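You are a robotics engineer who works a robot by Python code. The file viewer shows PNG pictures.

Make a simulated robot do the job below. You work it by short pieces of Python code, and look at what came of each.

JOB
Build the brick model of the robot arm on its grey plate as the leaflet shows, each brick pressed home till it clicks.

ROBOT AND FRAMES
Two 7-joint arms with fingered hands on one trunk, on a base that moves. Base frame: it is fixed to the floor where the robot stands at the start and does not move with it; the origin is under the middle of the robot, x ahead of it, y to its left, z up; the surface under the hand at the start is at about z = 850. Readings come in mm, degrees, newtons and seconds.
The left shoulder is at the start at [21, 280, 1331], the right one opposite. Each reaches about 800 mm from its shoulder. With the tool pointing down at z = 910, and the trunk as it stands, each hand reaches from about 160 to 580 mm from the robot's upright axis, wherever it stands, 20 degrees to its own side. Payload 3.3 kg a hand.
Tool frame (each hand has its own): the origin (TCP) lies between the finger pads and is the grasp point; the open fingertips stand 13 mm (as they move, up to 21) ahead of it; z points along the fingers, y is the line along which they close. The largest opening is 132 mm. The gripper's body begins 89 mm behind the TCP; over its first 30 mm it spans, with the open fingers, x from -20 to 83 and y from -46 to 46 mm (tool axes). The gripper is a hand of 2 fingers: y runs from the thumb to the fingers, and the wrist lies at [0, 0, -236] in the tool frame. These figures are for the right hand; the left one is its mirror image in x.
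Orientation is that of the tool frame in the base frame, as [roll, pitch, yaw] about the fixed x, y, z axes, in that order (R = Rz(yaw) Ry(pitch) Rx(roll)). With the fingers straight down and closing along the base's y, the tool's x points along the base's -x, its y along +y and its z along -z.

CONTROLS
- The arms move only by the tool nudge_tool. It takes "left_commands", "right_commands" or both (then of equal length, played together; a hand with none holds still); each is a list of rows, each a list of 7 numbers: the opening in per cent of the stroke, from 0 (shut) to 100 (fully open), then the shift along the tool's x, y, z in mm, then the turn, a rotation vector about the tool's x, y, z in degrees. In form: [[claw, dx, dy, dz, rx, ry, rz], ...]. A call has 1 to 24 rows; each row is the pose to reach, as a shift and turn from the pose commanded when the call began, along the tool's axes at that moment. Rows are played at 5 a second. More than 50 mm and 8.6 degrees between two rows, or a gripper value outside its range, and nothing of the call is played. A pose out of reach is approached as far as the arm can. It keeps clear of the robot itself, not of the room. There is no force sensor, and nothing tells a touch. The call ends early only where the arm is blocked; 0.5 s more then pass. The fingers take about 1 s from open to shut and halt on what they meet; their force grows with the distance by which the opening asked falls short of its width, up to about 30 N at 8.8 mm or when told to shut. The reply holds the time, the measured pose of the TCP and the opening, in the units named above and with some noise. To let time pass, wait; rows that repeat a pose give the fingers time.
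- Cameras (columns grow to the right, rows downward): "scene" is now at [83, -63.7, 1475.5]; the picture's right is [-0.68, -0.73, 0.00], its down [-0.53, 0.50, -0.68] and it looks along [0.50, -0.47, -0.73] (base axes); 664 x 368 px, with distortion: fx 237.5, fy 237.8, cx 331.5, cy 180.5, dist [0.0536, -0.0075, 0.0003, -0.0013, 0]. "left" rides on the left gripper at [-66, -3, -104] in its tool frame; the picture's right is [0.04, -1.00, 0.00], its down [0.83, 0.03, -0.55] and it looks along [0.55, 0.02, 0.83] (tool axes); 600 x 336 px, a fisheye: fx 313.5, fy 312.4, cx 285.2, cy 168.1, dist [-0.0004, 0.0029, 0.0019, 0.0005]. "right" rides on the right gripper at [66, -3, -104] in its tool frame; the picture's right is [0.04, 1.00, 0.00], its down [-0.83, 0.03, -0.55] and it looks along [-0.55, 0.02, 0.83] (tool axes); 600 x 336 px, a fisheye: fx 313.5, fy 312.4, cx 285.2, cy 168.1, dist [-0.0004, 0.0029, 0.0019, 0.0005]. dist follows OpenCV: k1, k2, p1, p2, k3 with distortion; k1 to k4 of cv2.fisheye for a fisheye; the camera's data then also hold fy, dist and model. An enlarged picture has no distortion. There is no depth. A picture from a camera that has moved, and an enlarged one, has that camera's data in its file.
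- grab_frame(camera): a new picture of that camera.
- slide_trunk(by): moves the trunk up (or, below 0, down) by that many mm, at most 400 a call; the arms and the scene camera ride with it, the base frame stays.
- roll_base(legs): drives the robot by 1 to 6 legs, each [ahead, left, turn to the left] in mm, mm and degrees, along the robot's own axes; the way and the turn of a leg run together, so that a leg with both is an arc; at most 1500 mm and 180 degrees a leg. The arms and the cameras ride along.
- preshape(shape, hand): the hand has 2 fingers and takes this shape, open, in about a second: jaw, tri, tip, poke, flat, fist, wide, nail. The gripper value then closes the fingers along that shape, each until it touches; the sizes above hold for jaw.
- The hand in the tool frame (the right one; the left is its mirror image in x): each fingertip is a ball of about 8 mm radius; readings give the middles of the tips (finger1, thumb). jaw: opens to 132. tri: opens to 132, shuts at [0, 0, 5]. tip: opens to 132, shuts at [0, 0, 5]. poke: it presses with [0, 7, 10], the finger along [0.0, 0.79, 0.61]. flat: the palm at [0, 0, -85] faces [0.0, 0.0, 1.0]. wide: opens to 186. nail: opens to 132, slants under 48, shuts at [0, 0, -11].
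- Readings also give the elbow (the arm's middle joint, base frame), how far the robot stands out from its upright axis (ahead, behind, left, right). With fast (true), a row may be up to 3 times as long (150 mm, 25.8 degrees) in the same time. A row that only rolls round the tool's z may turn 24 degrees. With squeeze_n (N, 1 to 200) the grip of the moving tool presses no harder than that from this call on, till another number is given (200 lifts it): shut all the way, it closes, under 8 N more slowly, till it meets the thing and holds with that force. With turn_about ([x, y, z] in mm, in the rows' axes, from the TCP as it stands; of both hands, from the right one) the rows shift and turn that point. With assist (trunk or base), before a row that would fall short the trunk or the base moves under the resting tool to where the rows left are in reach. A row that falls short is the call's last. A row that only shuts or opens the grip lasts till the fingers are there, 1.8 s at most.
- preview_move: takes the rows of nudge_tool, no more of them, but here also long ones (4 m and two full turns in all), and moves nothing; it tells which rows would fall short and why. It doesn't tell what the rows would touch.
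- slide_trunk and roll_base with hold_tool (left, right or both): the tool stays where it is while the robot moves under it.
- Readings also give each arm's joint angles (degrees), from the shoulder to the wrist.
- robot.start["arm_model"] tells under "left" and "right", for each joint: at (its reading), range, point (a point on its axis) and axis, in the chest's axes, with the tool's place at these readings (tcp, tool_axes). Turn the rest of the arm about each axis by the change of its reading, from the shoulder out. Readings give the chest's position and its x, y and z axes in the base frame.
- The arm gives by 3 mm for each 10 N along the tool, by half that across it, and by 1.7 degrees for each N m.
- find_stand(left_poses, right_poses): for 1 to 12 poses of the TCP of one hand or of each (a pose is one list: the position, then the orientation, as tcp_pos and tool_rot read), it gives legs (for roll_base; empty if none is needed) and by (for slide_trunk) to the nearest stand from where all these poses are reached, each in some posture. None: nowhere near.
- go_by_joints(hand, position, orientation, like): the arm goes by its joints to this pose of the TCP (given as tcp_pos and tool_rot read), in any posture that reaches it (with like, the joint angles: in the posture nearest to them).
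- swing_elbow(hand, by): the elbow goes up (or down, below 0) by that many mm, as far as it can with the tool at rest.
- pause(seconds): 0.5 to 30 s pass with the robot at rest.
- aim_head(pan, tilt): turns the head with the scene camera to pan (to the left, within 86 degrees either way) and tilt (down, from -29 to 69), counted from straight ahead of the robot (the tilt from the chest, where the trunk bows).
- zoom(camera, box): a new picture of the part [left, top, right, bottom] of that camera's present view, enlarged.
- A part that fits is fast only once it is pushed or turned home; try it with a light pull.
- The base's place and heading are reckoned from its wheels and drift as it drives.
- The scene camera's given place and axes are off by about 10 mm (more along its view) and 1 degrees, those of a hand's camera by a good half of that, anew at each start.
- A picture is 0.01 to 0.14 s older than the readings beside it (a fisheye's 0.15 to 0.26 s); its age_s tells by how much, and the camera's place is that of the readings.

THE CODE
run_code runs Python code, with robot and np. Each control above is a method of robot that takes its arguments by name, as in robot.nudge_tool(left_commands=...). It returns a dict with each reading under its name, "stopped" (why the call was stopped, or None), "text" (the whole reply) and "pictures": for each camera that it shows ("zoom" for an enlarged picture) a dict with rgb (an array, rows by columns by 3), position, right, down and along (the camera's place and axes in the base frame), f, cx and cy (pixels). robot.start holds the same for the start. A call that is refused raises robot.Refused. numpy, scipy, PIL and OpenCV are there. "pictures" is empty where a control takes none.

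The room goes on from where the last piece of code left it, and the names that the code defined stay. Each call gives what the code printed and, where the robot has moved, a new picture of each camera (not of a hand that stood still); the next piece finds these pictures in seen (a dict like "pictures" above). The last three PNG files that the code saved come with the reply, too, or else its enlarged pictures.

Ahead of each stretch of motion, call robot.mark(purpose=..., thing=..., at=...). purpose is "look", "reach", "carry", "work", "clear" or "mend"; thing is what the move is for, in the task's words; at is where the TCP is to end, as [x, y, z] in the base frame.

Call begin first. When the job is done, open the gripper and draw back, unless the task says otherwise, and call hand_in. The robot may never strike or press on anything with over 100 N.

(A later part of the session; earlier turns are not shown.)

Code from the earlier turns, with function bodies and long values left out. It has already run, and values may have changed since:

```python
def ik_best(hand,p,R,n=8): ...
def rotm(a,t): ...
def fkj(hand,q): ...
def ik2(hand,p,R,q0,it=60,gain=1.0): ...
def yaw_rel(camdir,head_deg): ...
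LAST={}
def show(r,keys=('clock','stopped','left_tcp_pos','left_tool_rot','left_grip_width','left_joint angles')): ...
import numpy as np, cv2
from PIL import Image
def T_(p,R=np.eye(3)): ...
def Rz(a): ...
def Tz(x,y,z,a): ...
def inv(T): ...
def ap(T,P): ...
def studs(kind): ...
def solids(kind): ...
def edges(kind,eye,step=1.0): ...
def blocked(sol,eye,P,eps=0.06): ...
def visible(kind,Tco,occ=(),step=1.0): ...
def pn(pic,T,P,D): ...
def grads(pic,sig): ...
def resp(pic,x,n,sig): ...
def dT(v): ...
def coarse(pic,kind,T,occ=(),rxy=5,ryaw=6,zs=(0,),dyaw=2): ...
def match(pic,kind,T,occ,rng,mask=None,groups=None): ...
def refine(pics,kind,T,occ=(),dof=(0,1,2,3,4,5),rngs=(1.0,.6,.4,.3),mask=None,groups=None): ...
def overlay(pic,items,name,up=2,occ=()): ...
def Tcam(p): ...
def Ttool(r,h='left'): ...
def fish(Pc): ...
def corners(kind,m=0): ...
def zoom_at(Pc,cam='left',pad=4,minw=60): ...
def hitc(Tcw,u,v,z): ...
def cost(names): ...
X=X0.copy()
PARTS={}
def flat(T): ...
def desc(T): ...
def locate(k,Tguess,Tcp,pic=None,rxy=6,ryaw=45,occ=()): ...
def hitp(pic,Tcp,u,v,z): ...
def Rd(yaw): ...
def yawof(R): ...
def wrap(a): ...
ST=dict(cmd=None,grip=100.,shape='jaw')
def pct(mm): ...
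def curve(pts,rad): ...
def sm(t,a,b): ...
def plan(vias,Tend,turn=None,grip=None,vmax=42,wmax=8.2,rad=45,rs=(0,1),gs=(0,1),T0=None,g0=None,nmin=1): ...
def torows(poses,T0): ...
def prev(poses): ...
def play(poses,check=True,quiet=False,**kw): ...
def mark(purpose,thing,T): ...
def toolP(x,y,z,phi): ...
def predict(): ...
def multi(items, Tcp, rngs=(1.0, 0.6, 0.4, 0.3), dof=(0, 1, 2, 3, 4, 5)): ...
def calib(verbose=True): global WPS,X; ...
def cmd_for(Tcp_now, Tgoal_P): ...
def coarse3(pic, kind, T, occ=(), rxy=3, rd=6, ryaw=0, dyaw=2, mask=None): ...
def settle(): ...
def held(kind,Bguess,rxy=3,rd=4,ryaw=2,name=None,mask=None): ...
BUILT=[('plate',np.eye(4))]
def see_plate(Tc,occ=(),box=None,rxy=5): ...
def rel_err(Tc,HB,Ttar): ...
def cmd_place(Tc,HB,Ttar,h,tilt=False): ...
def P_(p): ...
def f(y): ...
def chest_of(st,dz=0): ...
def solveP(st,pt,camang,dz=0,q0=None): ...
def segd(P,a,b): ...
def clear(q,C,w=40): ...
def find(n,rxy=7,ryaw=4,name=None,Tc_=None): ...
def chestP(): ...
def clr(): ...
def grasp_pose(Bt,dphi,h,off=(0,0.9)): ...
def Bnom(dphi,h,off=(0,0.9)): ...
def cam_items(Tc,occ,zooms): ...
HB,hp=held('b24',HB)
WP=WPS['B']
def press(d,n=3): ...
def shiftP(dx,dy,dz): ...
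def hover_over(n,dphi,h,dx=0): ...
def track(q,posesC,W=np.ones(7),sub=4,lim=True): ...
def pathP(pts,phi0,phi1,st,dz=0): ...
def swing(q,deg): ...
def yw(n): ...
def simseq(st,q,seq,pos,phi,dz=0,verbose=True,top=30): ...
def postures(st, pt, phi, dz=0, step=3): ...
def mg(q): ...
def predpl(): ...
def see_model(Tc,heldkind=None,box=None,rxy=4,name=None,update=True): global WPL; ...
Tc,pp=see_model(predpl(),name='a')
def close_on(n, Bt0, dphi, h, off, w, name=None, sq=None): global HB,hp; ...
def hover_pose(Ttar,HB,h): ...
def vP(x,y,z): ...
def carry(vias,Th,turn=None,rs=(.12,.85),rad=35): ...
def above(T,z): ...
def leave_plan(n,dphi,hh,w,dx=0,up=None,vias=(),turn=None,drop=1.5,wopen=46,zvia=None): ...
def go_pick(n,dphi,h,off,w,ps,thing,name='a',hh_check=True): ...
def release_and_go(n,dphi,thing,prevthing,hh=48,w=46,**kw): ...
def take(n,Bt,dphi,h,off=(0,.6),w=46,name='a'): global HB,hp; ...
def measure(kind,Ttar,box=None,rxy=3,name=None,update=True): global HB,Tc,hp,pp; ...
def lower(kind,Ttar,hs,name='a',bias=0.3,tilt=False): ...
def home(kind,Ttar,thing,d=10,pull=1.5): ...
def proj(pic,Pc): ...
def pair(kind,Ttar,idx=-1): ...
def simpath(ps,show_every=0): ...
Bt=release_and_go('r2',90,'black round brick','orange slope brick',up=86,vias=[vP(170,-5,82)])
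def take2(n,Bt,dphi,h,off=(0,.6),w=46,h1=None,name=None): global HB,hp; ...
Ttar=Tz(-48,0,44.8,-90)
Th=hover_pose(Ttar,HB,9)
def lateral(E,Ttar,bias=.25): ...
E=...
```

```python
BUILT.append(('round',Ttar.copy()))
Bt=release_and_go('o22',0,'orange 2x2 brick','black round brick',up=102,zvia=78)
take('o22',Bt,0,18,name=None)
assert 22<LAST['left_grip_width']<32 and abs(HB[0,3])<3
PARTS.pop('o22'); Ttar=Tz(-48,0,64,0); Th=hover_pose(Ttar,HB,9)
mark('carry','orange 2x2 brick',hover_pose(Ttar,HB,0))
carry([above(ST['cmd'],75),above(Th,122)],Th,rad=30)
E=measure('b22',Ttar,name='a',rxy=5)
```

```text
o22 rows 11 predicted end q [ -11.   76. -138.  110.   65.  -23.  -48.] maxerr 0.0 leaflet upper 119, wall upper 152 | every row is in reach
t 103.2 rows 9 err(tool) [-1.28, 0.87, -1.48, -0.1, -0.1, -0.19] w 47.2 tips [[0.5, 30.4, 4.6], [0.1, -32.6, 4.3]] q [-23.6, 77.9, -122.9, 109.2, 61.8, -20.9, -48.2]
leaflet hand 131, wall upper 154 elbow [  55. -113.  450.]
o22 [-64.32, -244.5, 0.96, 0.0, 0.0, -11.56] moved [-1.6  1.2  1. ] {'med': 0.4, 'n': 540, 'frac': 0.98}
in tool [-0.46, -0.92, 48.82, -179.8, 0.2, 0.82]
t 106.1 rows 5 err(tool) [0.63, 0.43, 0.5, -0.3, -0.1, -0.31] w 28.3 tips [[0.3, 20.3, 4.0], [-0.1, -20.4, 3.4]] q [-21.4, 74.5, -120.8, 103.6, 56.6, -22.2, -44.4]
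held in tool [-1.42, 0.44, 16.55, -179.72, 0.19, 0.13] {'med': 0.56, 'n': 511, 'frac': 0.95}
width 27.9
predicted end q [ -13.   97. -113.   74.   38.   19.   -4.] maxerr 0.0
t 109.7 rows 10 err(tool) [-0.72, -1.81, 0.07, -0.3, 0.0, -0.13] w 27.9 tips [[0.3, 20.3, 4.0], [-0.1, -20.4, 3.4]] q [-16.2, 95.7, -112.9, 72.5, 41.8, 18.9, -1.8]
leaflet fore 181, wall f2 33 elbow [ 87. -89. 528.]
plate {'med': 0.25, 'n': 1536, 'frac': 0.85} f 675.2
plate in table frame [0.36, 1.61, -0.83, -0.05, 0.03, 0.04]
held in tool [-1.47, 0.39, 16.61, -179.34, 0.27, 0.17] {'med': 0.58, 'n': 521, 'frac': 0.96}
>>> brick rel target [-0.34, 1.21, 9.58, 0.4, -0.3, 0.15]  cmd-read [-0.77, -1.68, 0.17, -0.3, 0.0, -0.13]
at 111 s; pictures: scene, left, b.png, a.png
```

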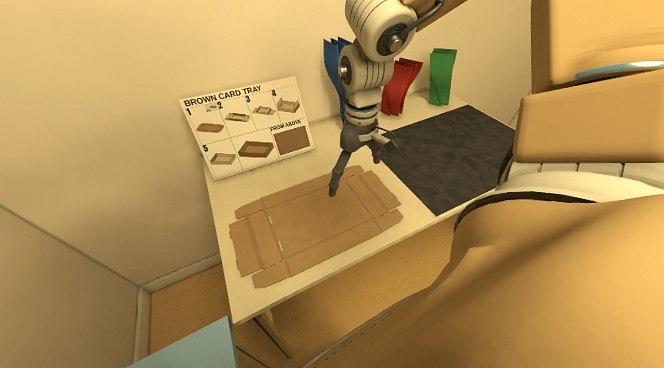

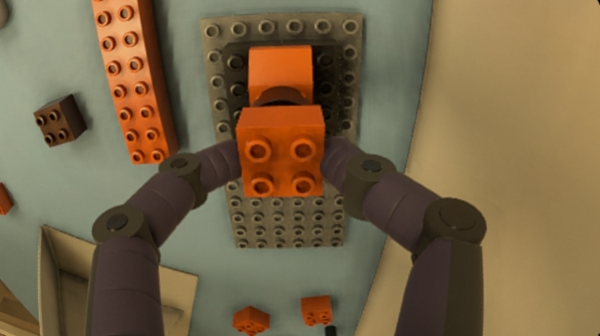

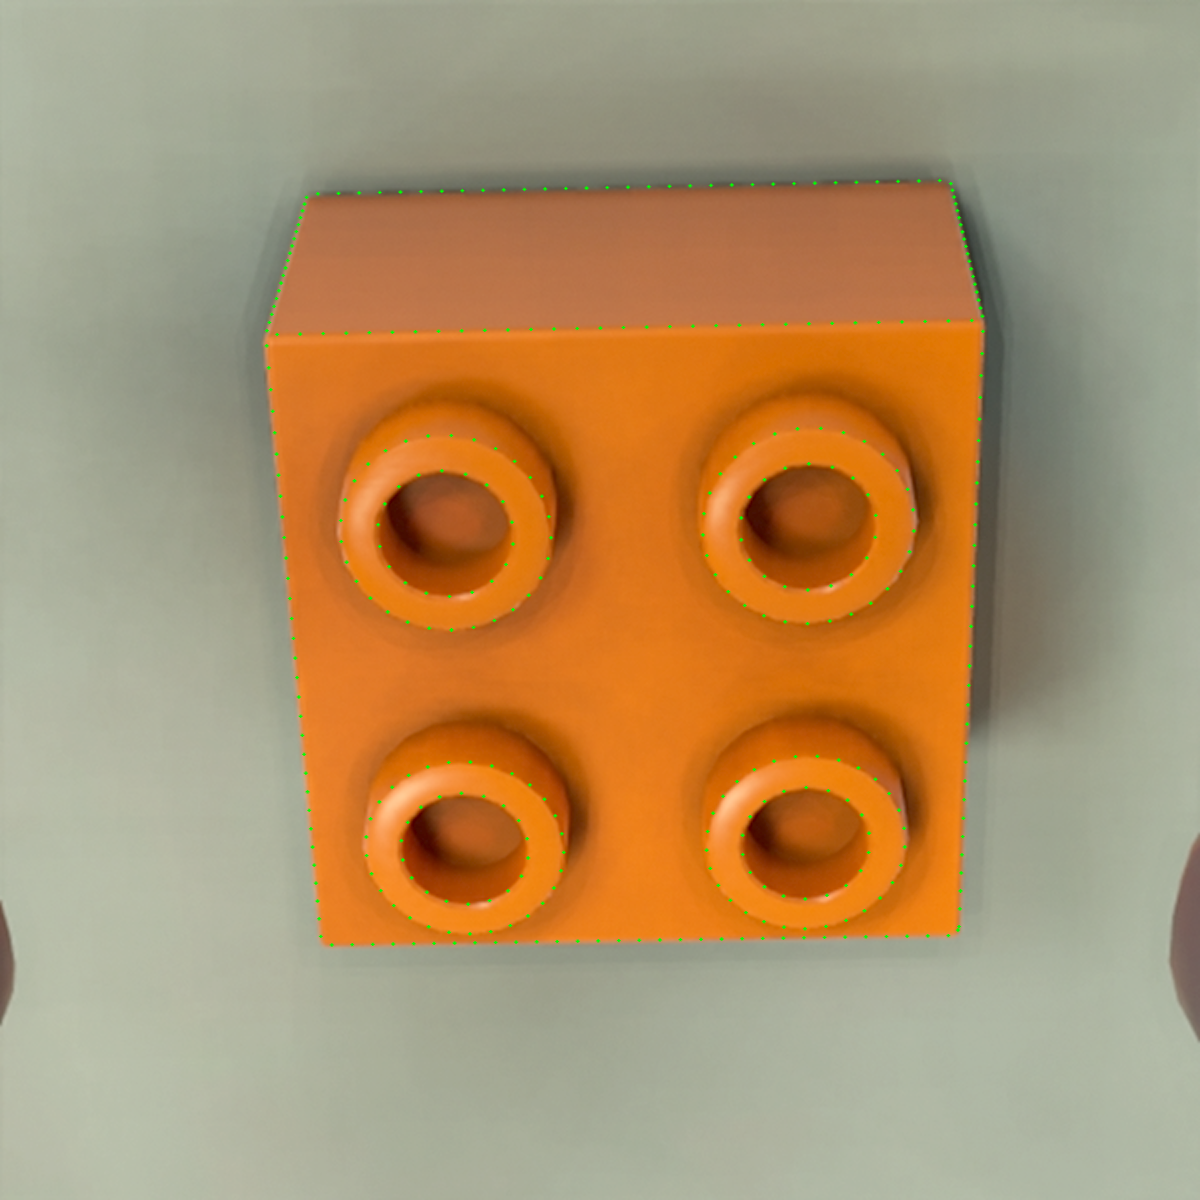

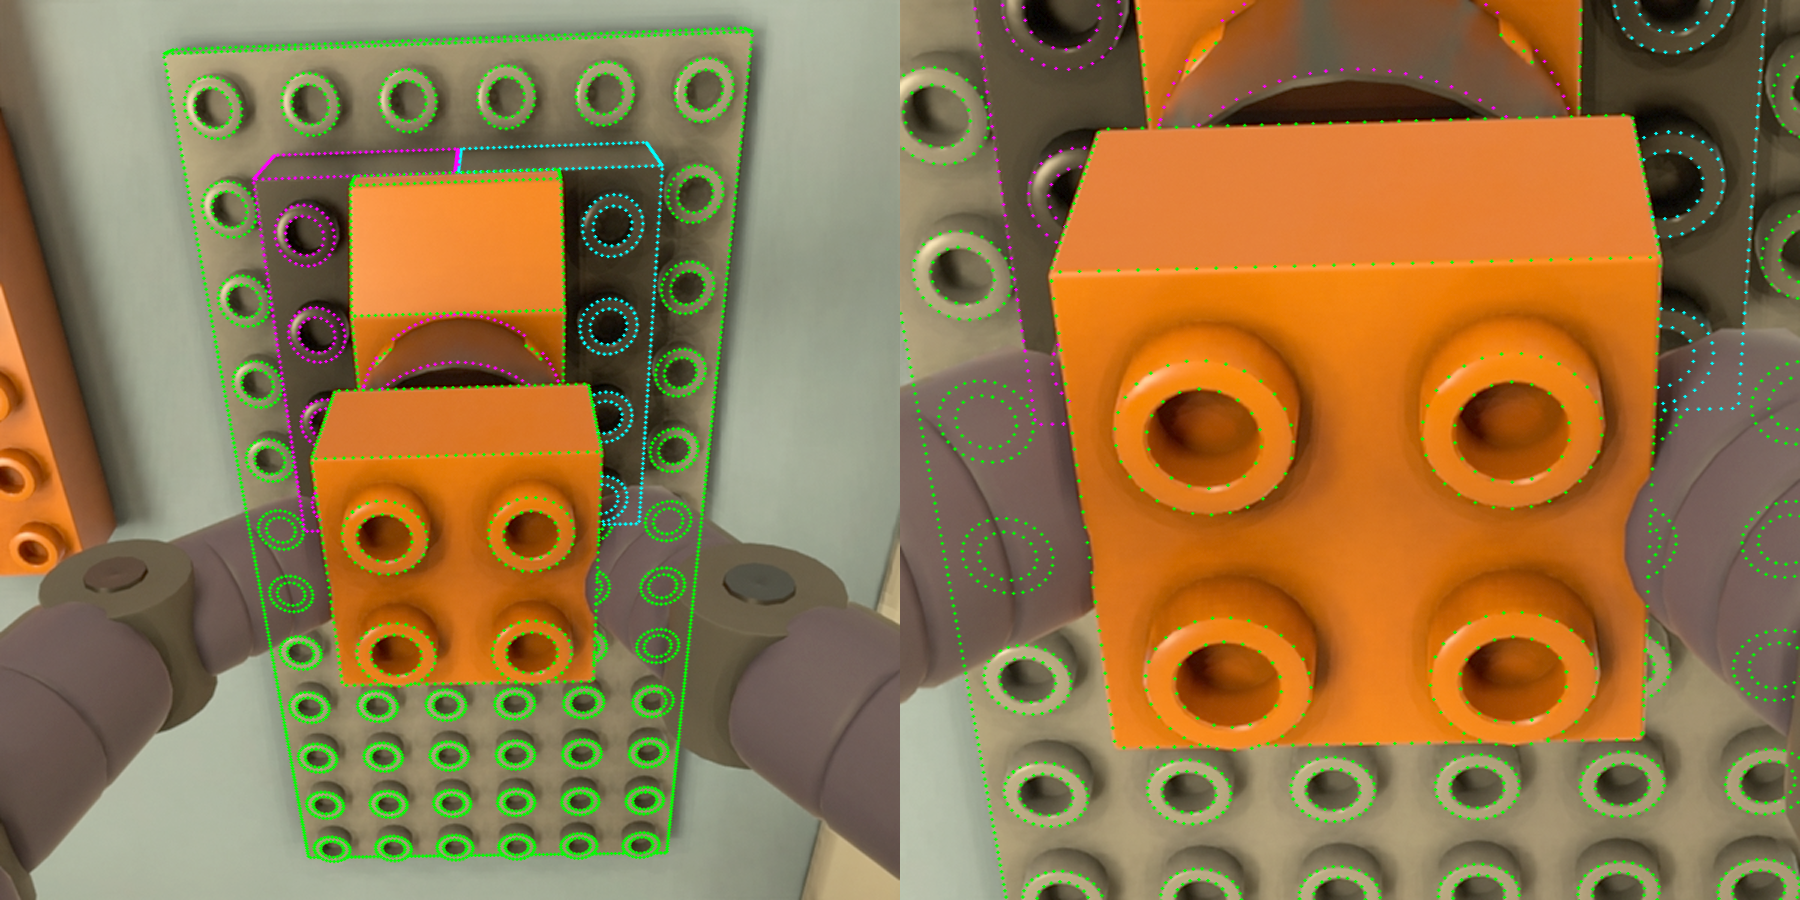

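```python
E=lower('b22',Ttar,[6.3,3.2],bias=.3,name=None); print('lateral',lateral(E,Ttar))
if lateral(E,Ttar)<.45 and E[2,3]<4.4: E=home('b22',Ttar,'orange 2x2 brick',d=11.5)
```

```text
t 111.2 rows 2 err(tool) [1.11, -0.27, -0.91, -0.2, 0.0, -0.28] w 28.5 tips [[0.3, 20.3, 4.0], [-0.1, -20.4, 3.4]] q [-16.0, 95.0, -112.3, 72.5, 40.9, 18.4, -2.3]
plate {'med': 0.26, 'n': 1529, 'frac': 0.84} f 657.7
plate in table frame [2.01, 0.28, 0.3, 0.0, 0.03, 0.17]
held in tool [-1.67, 0.42, 16.48, -179.34, -0.66, 0.03] {'med': 0.61, 'n': 529, 'frac': 0.98}
>>> brick rel target [0.42, -0.09, 3.28, 0.45, 0.63, 0.16]  cmd-read [1.19, -0.08, -0.91, -0.2, 0.0, -0.28]
lateral 0.1973526061949585
t 112.7 rows 3 err(tool) [-0.73, 0.52, -7.41, 0.1, -0.2, -0.18] w 28.7 tips [[0.3, 20.3, 4.0], [-0.2, -21.4, 3.2]] q [-15.9, 93.8, -112.2, 71.1, 40.6, 18.2, -1.8]
plate {'med': 0.25, 'n': 1566, 'frac': 0.84} f 653.8
plate in table frame [0.15, -0.34, -0.24, 0.08, 0.11, 0.14]
held in tool [-1.67, 0.58, 15.15, -179.67, -0.29, 0.01] {'med': 0.67, 'n': 520, 'frac': 0.97}
>>> brick rel target [0.23, -0.08, 0.09, 0.35, 0.38, 0.12]  cmd-read [-0.73, 0.52, -7.41, 0.1, -0.2, -0.18]
t 114.1 rows 2 err(tool) [0.06, 0.83, -0.29, -0.3, 0.0, -0.38] w 28.5 tips [[0.3, 20.3, 4.0], [-0.2, -21.4, 3.2]] q [-16.1, 94.7, -112.1, 72.3, 40.7, 18.3, -2.3]
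plate {'med': 0.26, 'n': 1533, 'frac': 0.84} f 655.1
plate in table frame [0.26, -0.45, 1.05, 0.08, 0.56, 0.25]
held in tool [-1.83, 0.52, 16.35, -179.31, -0.96, 0.12] {'med': 0.63, 'n': 521, 'frac': 0.97}
>>> brick rel target [0.22, -0.09, 0.02, 0.32, 0.4, 0.09]  cmd-read [-0.02, 0.65, -0.19, -0.3, 0.0, -0.38]
PULLED
at 115 s; pictures: scene, left, a.png, b.png
```

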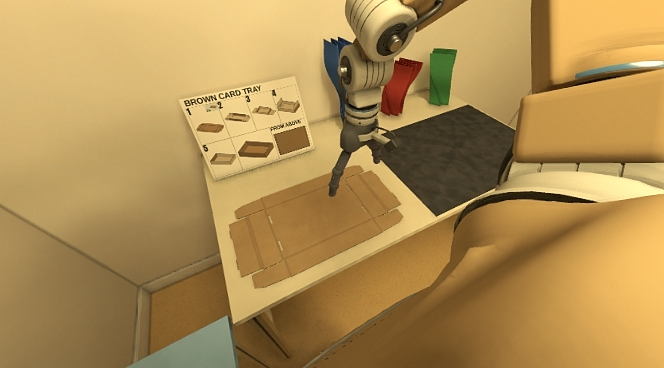

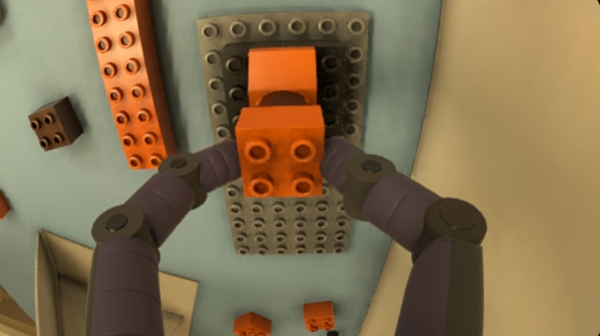

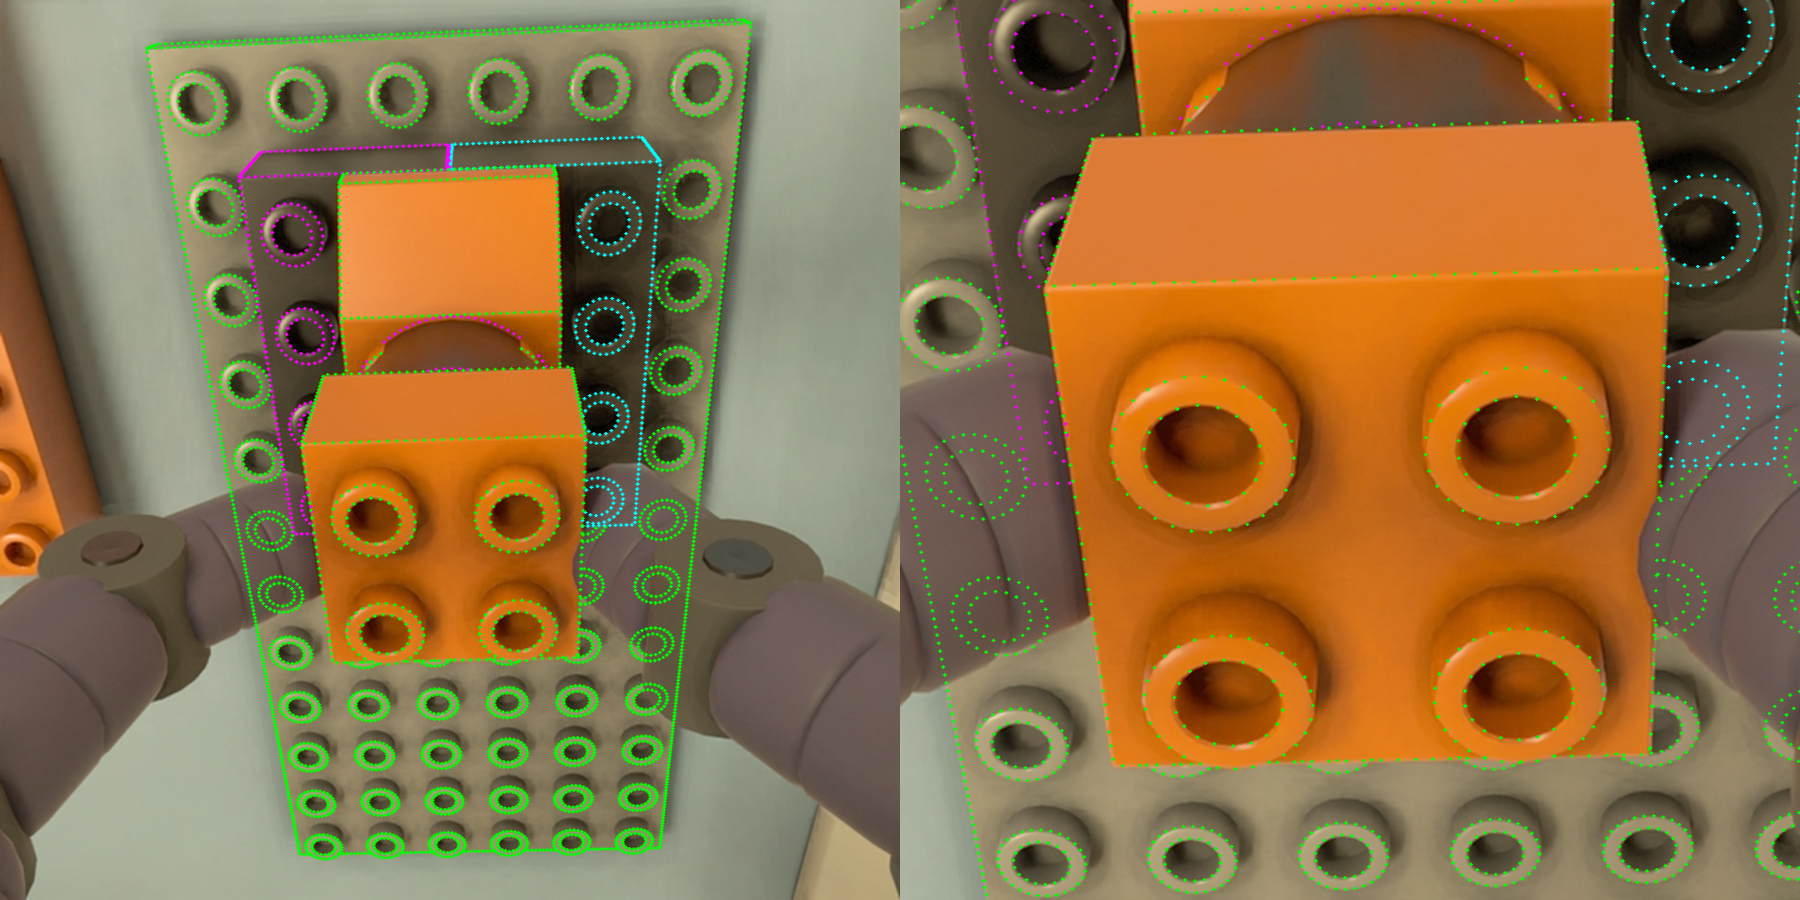

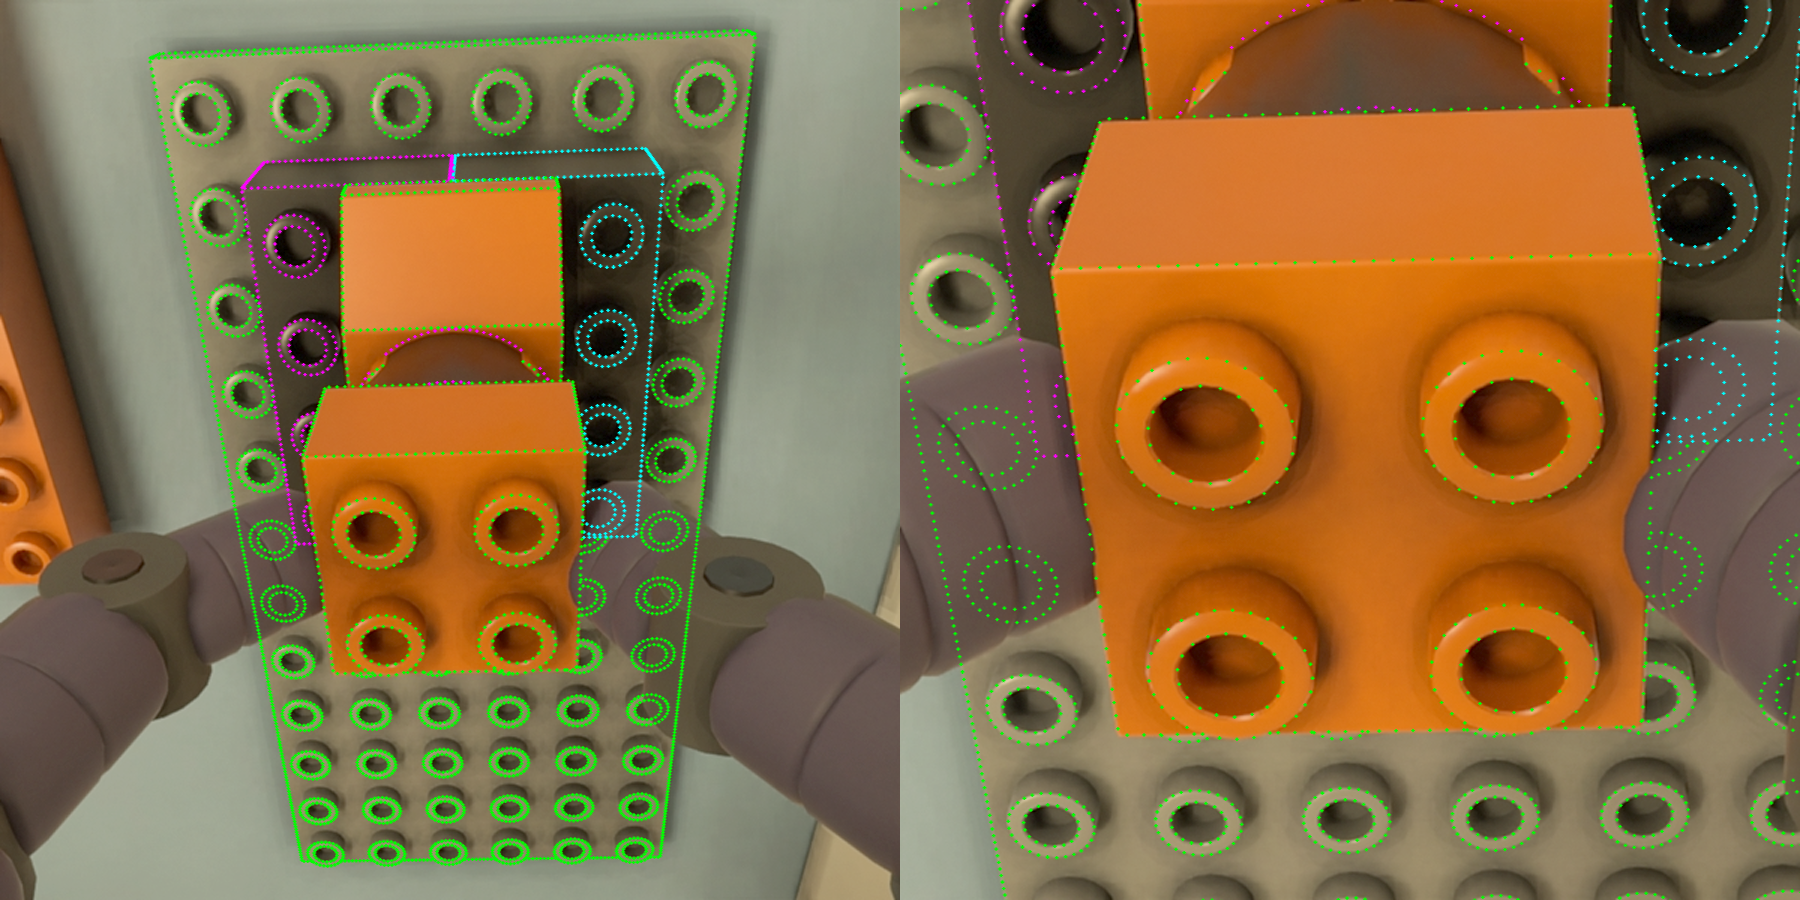

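```python
import glob,os
print(sorted(os.listdir('.'))[:30])
```

```text
['.link', '.mark', '.new', '.shown', 'a.png', 'b.png', 'c.png', 'mot.py', 'now.json', 'pics', 'printed.txt', 'vis.py', 'z1.png', 'z2.png']
at 115 s; pictures: none, as the robot has not moved
```

```python
fs=sorted(os.listdir('pics')); print(len(fs),fs[:30])
```

```text
582 ['000_left.json', '000_left.png', '000_right.json', '000_right.png', '000_scene.json', '000_scene.png', '001_left.json', '001_left.png', '001_right.json', '001_right.png', '001_scene.json', '001_scene.png', '002_zoom.json', '002_zoom.png', '003_zoom.json', '003_zoom.png', '004_zoom.json', '004_zoom.png', '005_zoom.json', '005_zoom.png', '006_zoom.json', '006_zoom.png', '007_zoom.json', '007_zoom.png', '008_zoom.json', '008_zoom.png', '009_zoom.json', '009_zoom.png', '010_zoom.json', '010_zoom.png']
at 115 s; pictures: none, as the robot has not moved
```

```python
MODEL=[('plate',Tz(0,0,0,0)),('b24',Tz(-48,16,6.4,0)),('b24',Tz(-48,-16,6.4,0)),('slope',Tz(-64,0,25.6,180)),('slope',Tz(-32,0,25.6,0)),('round',Tz(-48,0,44.8,0)),('b22',Tz(-48,0,64,0)),('b23',Tz(-40,0,83.2,0)),('p22',Tz(-32,0,102.4,0)),
('b22',Tz(48,0,6.4,0)),('b22',Tz(48,0,25.6,0)),('round',Tz(48,0,44.8,0)),('p23',Tz(40,0,64,0)),('round',Tz(48,0,70.4,0)),('b22',Tz(48,0,89.6,0)),('b28',Tz(0,0,108.8,0)),('slope',Tz(-48,0,128,180)),('b22',Tz(-16,0,128,0)),('slope',Tz(16,0,128,0)),('one',Tz(56,-8,128,0)),('tile',Tz(-16,0,147.2,0))]
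def dlt(P3,p2):
    A=[]
    for Xw,(u,v) in zip(P3,p2):
        h=np.r_[np.array(Xw)/100,1]; A+=[np.r_[h,0*h,-u/500*h],np.r_[0*h,h,-v/500*h]]
    M=np.linalg.svd(np.array(A))[2][-1].reshape(3,4); return np.diag([500,500,1])@M@np.diag([.01,.01,.01,1])
def draw(fn,P3,p2,items,crop,name):
    M=dlt(P3,p2); im=np.array(Image.open(fn).convert('RGB').resize((664*6,370*6),Image.LANCZOS)); eye=np.array([900,-1900,1050.])
    for i,(k,T) in enumerate(items):
        Tco=T_(-eye)@T; P,D,G=visible(k,Tco,[(k2,T_(-eye)@T2) for j,(k2,T2) in enumerate(items) if j!=i],1.5); P=ap(T,P[G!=4]); x=np.c_[P,np.ones(len(P))]@M.T; x=x[:,:2]/x[:,2:]*3
        for a in x: cv2.circle(im,(int(a[0]),int(a[1])),2,(0,255,255),-1)
    Image.fromarray(im).crop([c*3 for c in crop]).save(name+'.png')
draw('pics/008_zoom.png',[(-96,-48,0),(96,-48,0),(96,48,0),(96,48,6.4),(-64,-16,108.8),(64,-16,128),(64,16,128),(-32,16,153.6),(0,16,153.6),(-16,-32,6.4)],
 [(744,488),(1102,547),(1193,460),(1194,450),(848,271),(1092,277),(1123,250),(946,169),(1005,178),(908,483)],MODEL,(730,150,1210,560),'a')
```

```text
at 115 s; pictures: a.png
```

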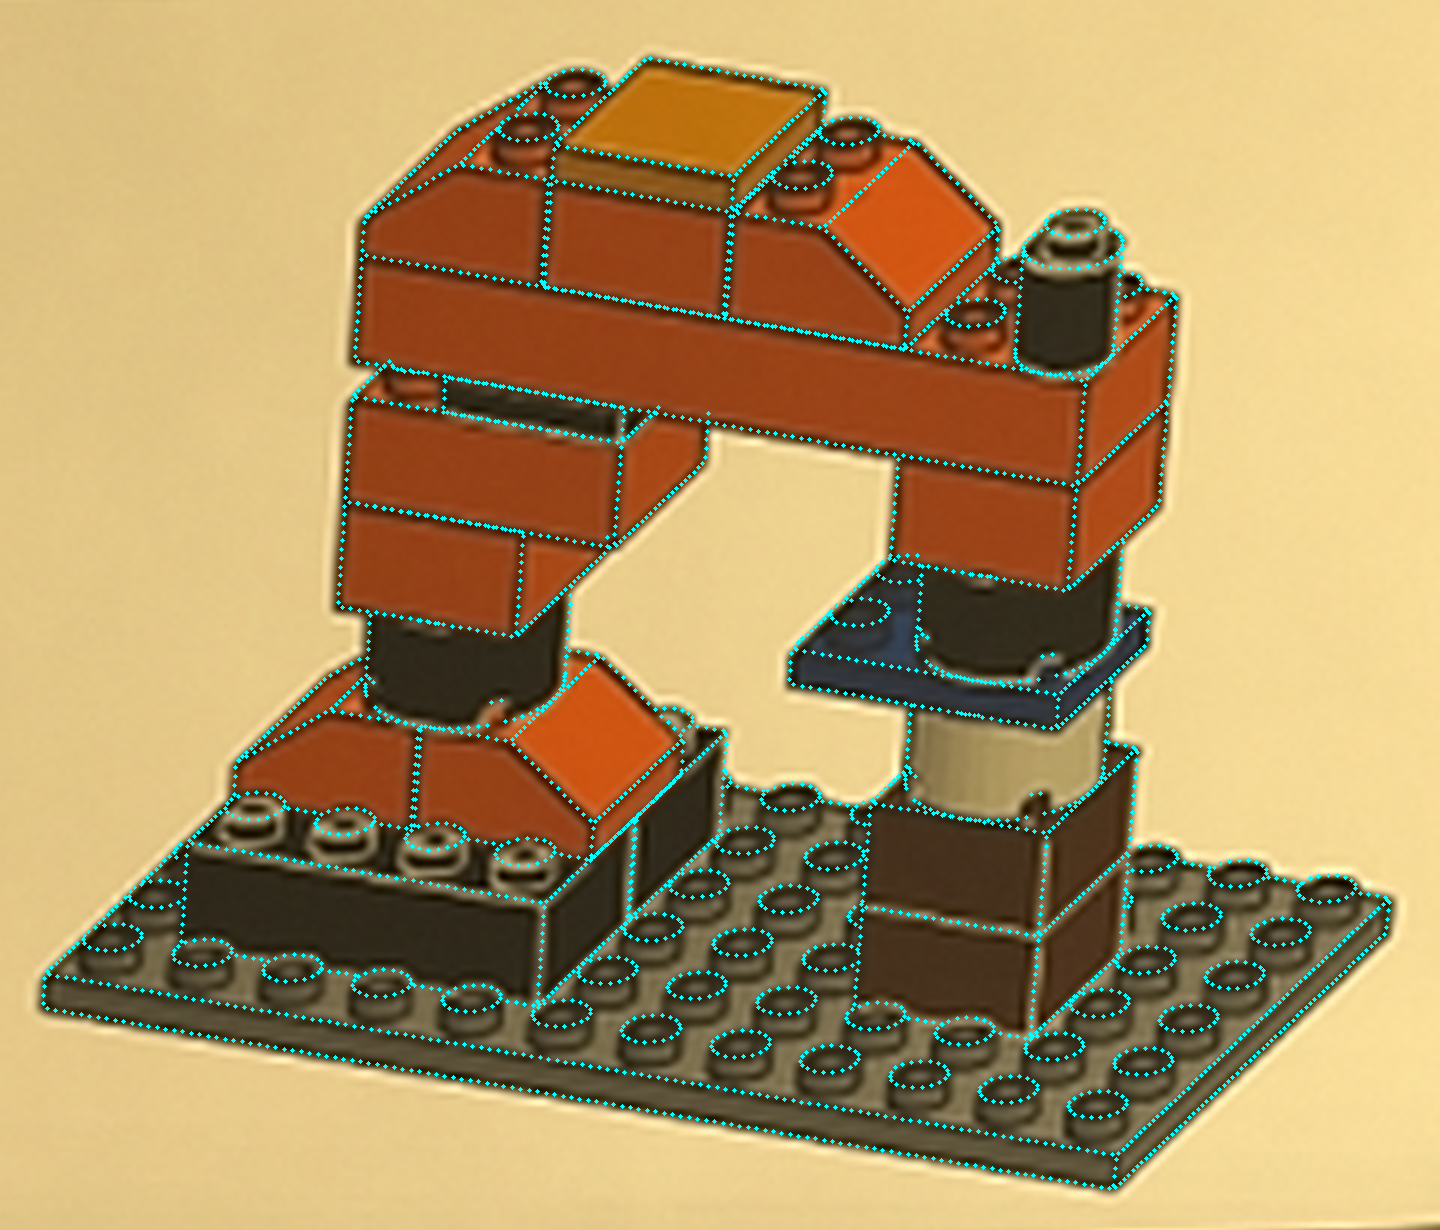

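```python
BUILT.append(('b22',Ttar.copy()))
ps=leave_plan('o23',0,48,46,dx=-8,up=120,zvia=80); simpath(ps,3)
Tg=hover_over('o23',0,18,-8); print(prev(ps+[(30,Tg)]).split('\n')[0])
```

```text
o23 rows 11 predicted end q [ -49.   60. -123.   32.   71.   -7.   70.] maxerr 0.0 leaflet upper 152, wall fore 139 | every row is in reach
     [-45.   0.  80.] [-16, 96, -111, 74, 38, 18, -4] 0.0 leaflet fore 173, wall f2 36
     [-55.  -6. 114.] [-17, 100, -115, 78, 44, 18, 1] 0.0 leaflet hand 181, wall f2 43
     [-135.  -58.   96.] [-28, 80, -135, 62, 71, 0, 34] 0.0 leaflet upper 151, wall f2 100
     [-195.  -96.   59.] [-48, 62, -125, 36, 73, -8, 67] 0.0 leaflet upper 151, wall fore 137
every row is in reach
at 115 s; pictures: scene
```

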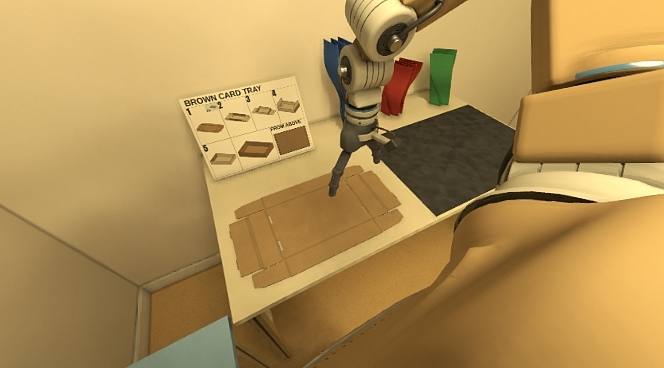

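```python
Bt=release_and_go('o23',0,'orange 2x3 brick','orange 2x2 brick',dx=-8,up=120,zvia=80)
take('o23',Bt,0,18,off=(8,.6),name='a')
assert 22<LAST['left_grip_width']<32
Ttar=Tz(-40,0,83.2,0); Th=hover_pose(Ttar,HB,9)
ps=plan([above(ST['cmd'],85),above(Th,142)],Th,rs=(.12,.85),rad=30); simpath(ps,2); print(prev(ps))
```

```text
o23 rows 11 predicted end q [ -49.   60. -123.   32.   71.   -7.   70.] maxerr 0.0 leaflet upper 152, wall fore 139 | every row is in reach
t 118.9 rows 9 err(tool) [0.4, 0.26, 0.22, 0.1, 0.1, 0.04] w 46.4 tips [[0.3, 31.0, 5.0], [-0.2, -30.9, 5.0]] q [-53.6, 60.4, -109.6, 33.0, 68.7, 1.0, 64.7]
leaflet upper 159, wall wrist 148 elbow [ -24. -177.  429.]
o23 [-188.86, -88.65, -0.95, 0.0, 0.0, 49.72] moved [ 0.2  2.1 -1. ] {'med': 0.28, 'n': 686, 'frac': 0.94}
in tool [9.34, -0.41, 48.83, 179.9, 0.0, 0.25]
t 121.8 rows 5 err(tool) [0.36, 0.72, -0.41, 0.1, 0.0, -0.31] w 28.8 tips [[0.4, 22.6, 4.4], [-0.1, -18.9, 2.9]] q [-56.2, 50.1, -85.7, 16.3, 58.9, 21.4, 61.3]
held in tool [8.19, 2.77, 16.77, -178.78, -0.4, -0.4] {'med': 0.33, 'n': 685, 'frac': 0.96}
width 29.0
     [-195.  -95.   32.] [-52, 55, -114, 21, 67, 1, 73] 0.5 leaflet upper 164, wall wrist 145
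     [-178.  -84.   91.] [-43, 70, -130, 48, 77, -8, 48] 0.0 leaflet upper 150, wall fore 125
     [-120.  -45.  114.] [-22, 86, -136, 67, 68, 5, 24] 0.0 leaflet upper 168, wall f2 85
     [-62.  -7. 135.] [-14, 102, -120, 79, 46, 19, 0] 0.0 leaflet hand 186, wall f2 43
     [-48.   2. 109.] [-14, 99, -114, 76, 40, 20, -5] 0.0 leaflet hand 180, wall f2 34
every row is in reach
left fingertips at the last pose, as now bent (base frame): [[658.0, -485.0, 956.0], [697.0, -502.0, 957.0]]
at 122 s; pictures: scene, left, b.png, a.png
```

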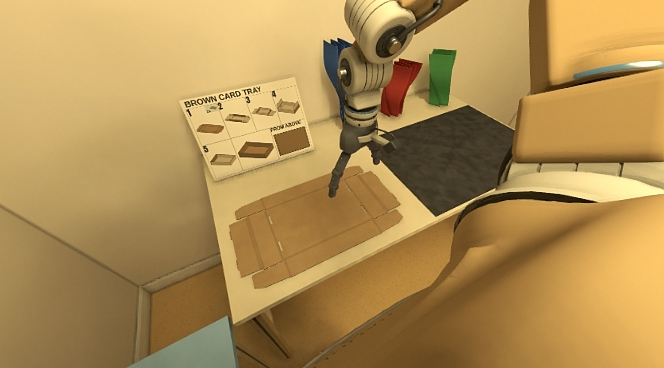

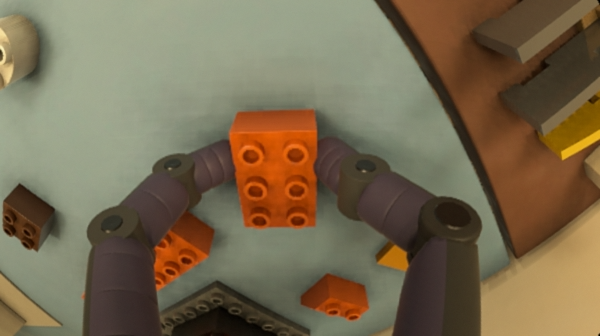

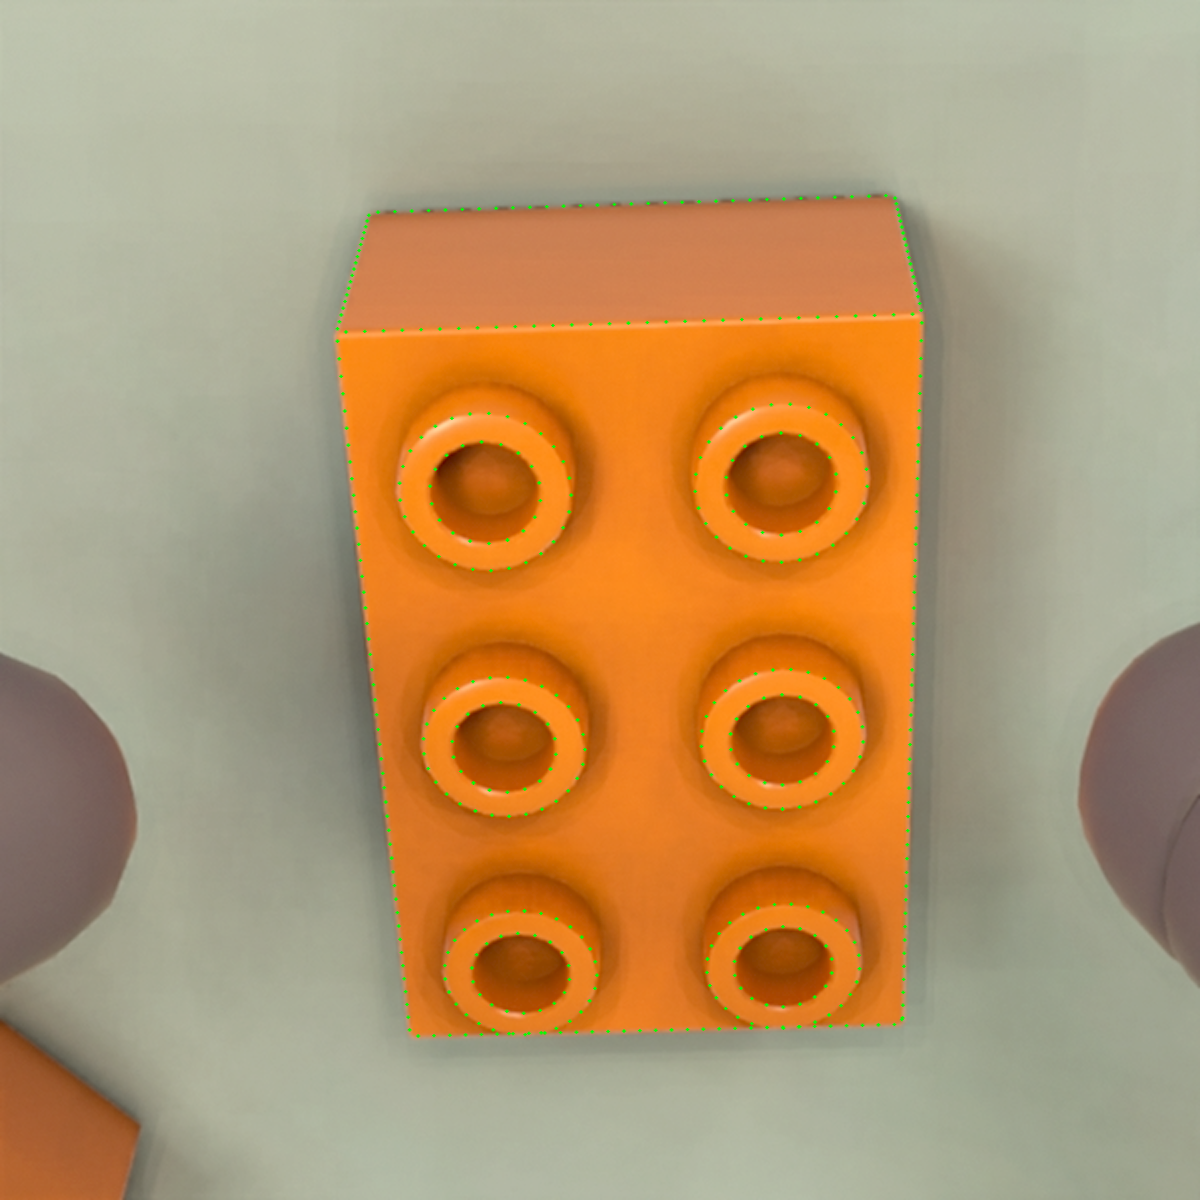

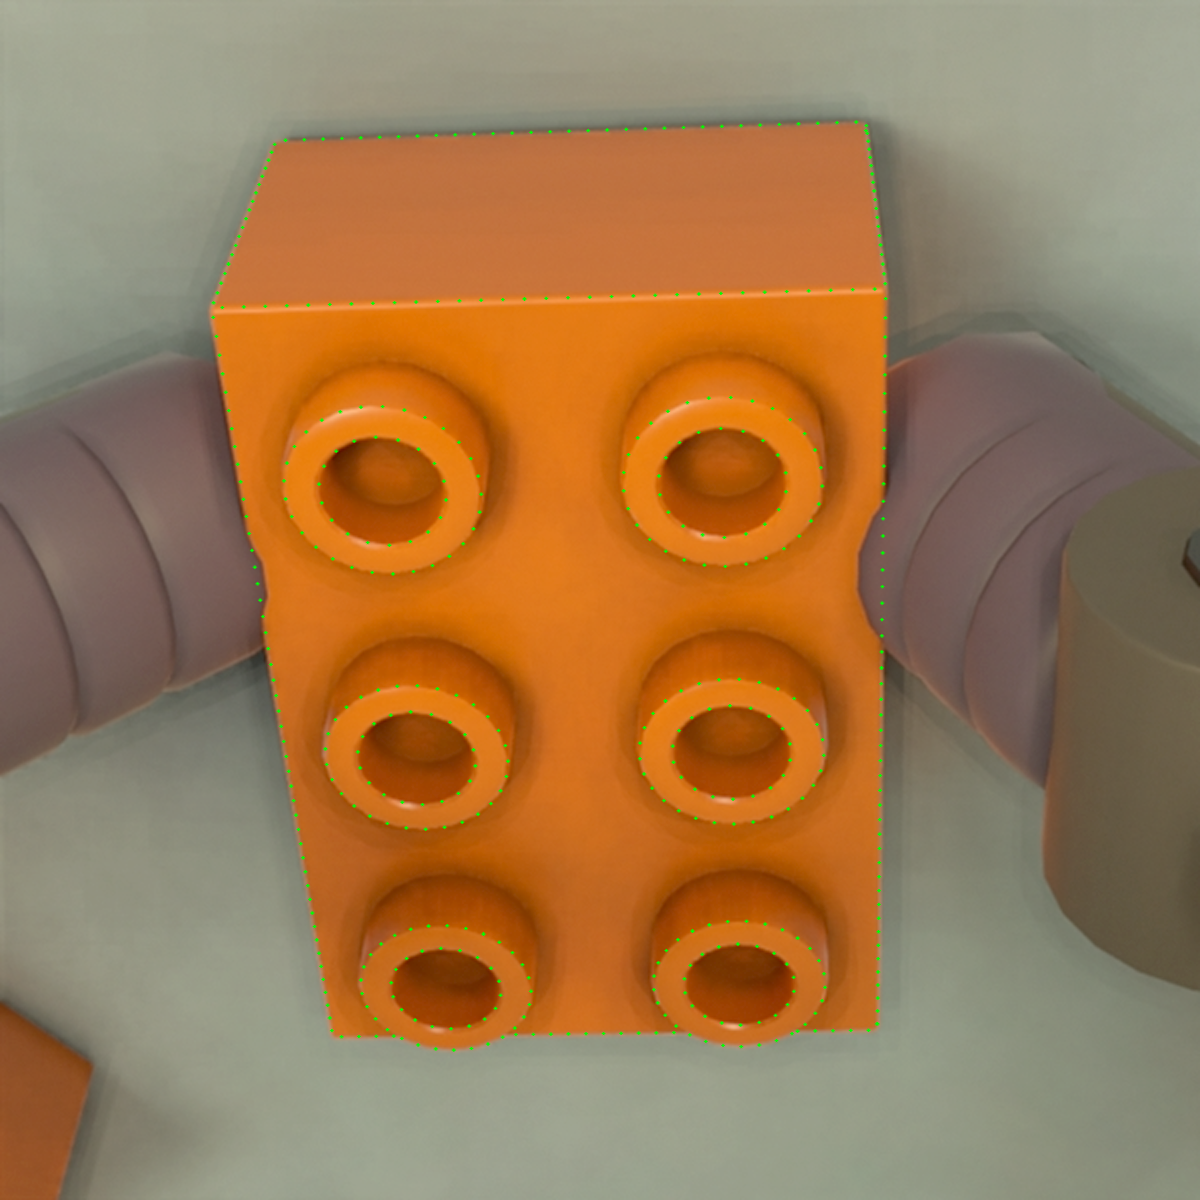

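```python
PARTS.pop('o23'); mark('carry','orange 2x3 brick',hover_pose(Ttar,HB,0))
carry([above(ST['cmd'],92),above(Th,142)],Th,rad=30)
E=measure('b23',Ttar,name='a',rxy=5)
```

```text
predicted end q [ -15.   99. -114.   76.   40.   19.   -4.] maxerr 0.5
t 124.6 rows 9 err(tool) [-0.26, -1.38, 0.79, 0.0, 0.0, 0.08] w 29.0 tips [[0.0, 21.7, 4.1], [-0.1, -18.9, 2.9]] q [-37.0, 96.8, -99.1, 72.9, 49.0, 17.0, 1.2]
leaflet hand 184, wall f2 31 elbow [ 99. -90. 531.]
plate {'med': 0.25, 'n': 1173, 'frac': 0.82} f 705.3
plate in table frame [0.11, -0.08, -0.12, 0.22, -0.01, 0.19]
held in tool [8.12, 2.73, 16.99, -178.76, -0.54, -0.3] {'med': 0.49, 'n': 695, 'frac': 0.98}
>>> brick rel target [0.0, 2.23, 7.81, 1.12, 0.55, -0.22]  cmd-read [-0.0, -2.04, 1.09, 0.1, 0.0, 0.08]
at 125 s; pictures: scene, left, a.png
```

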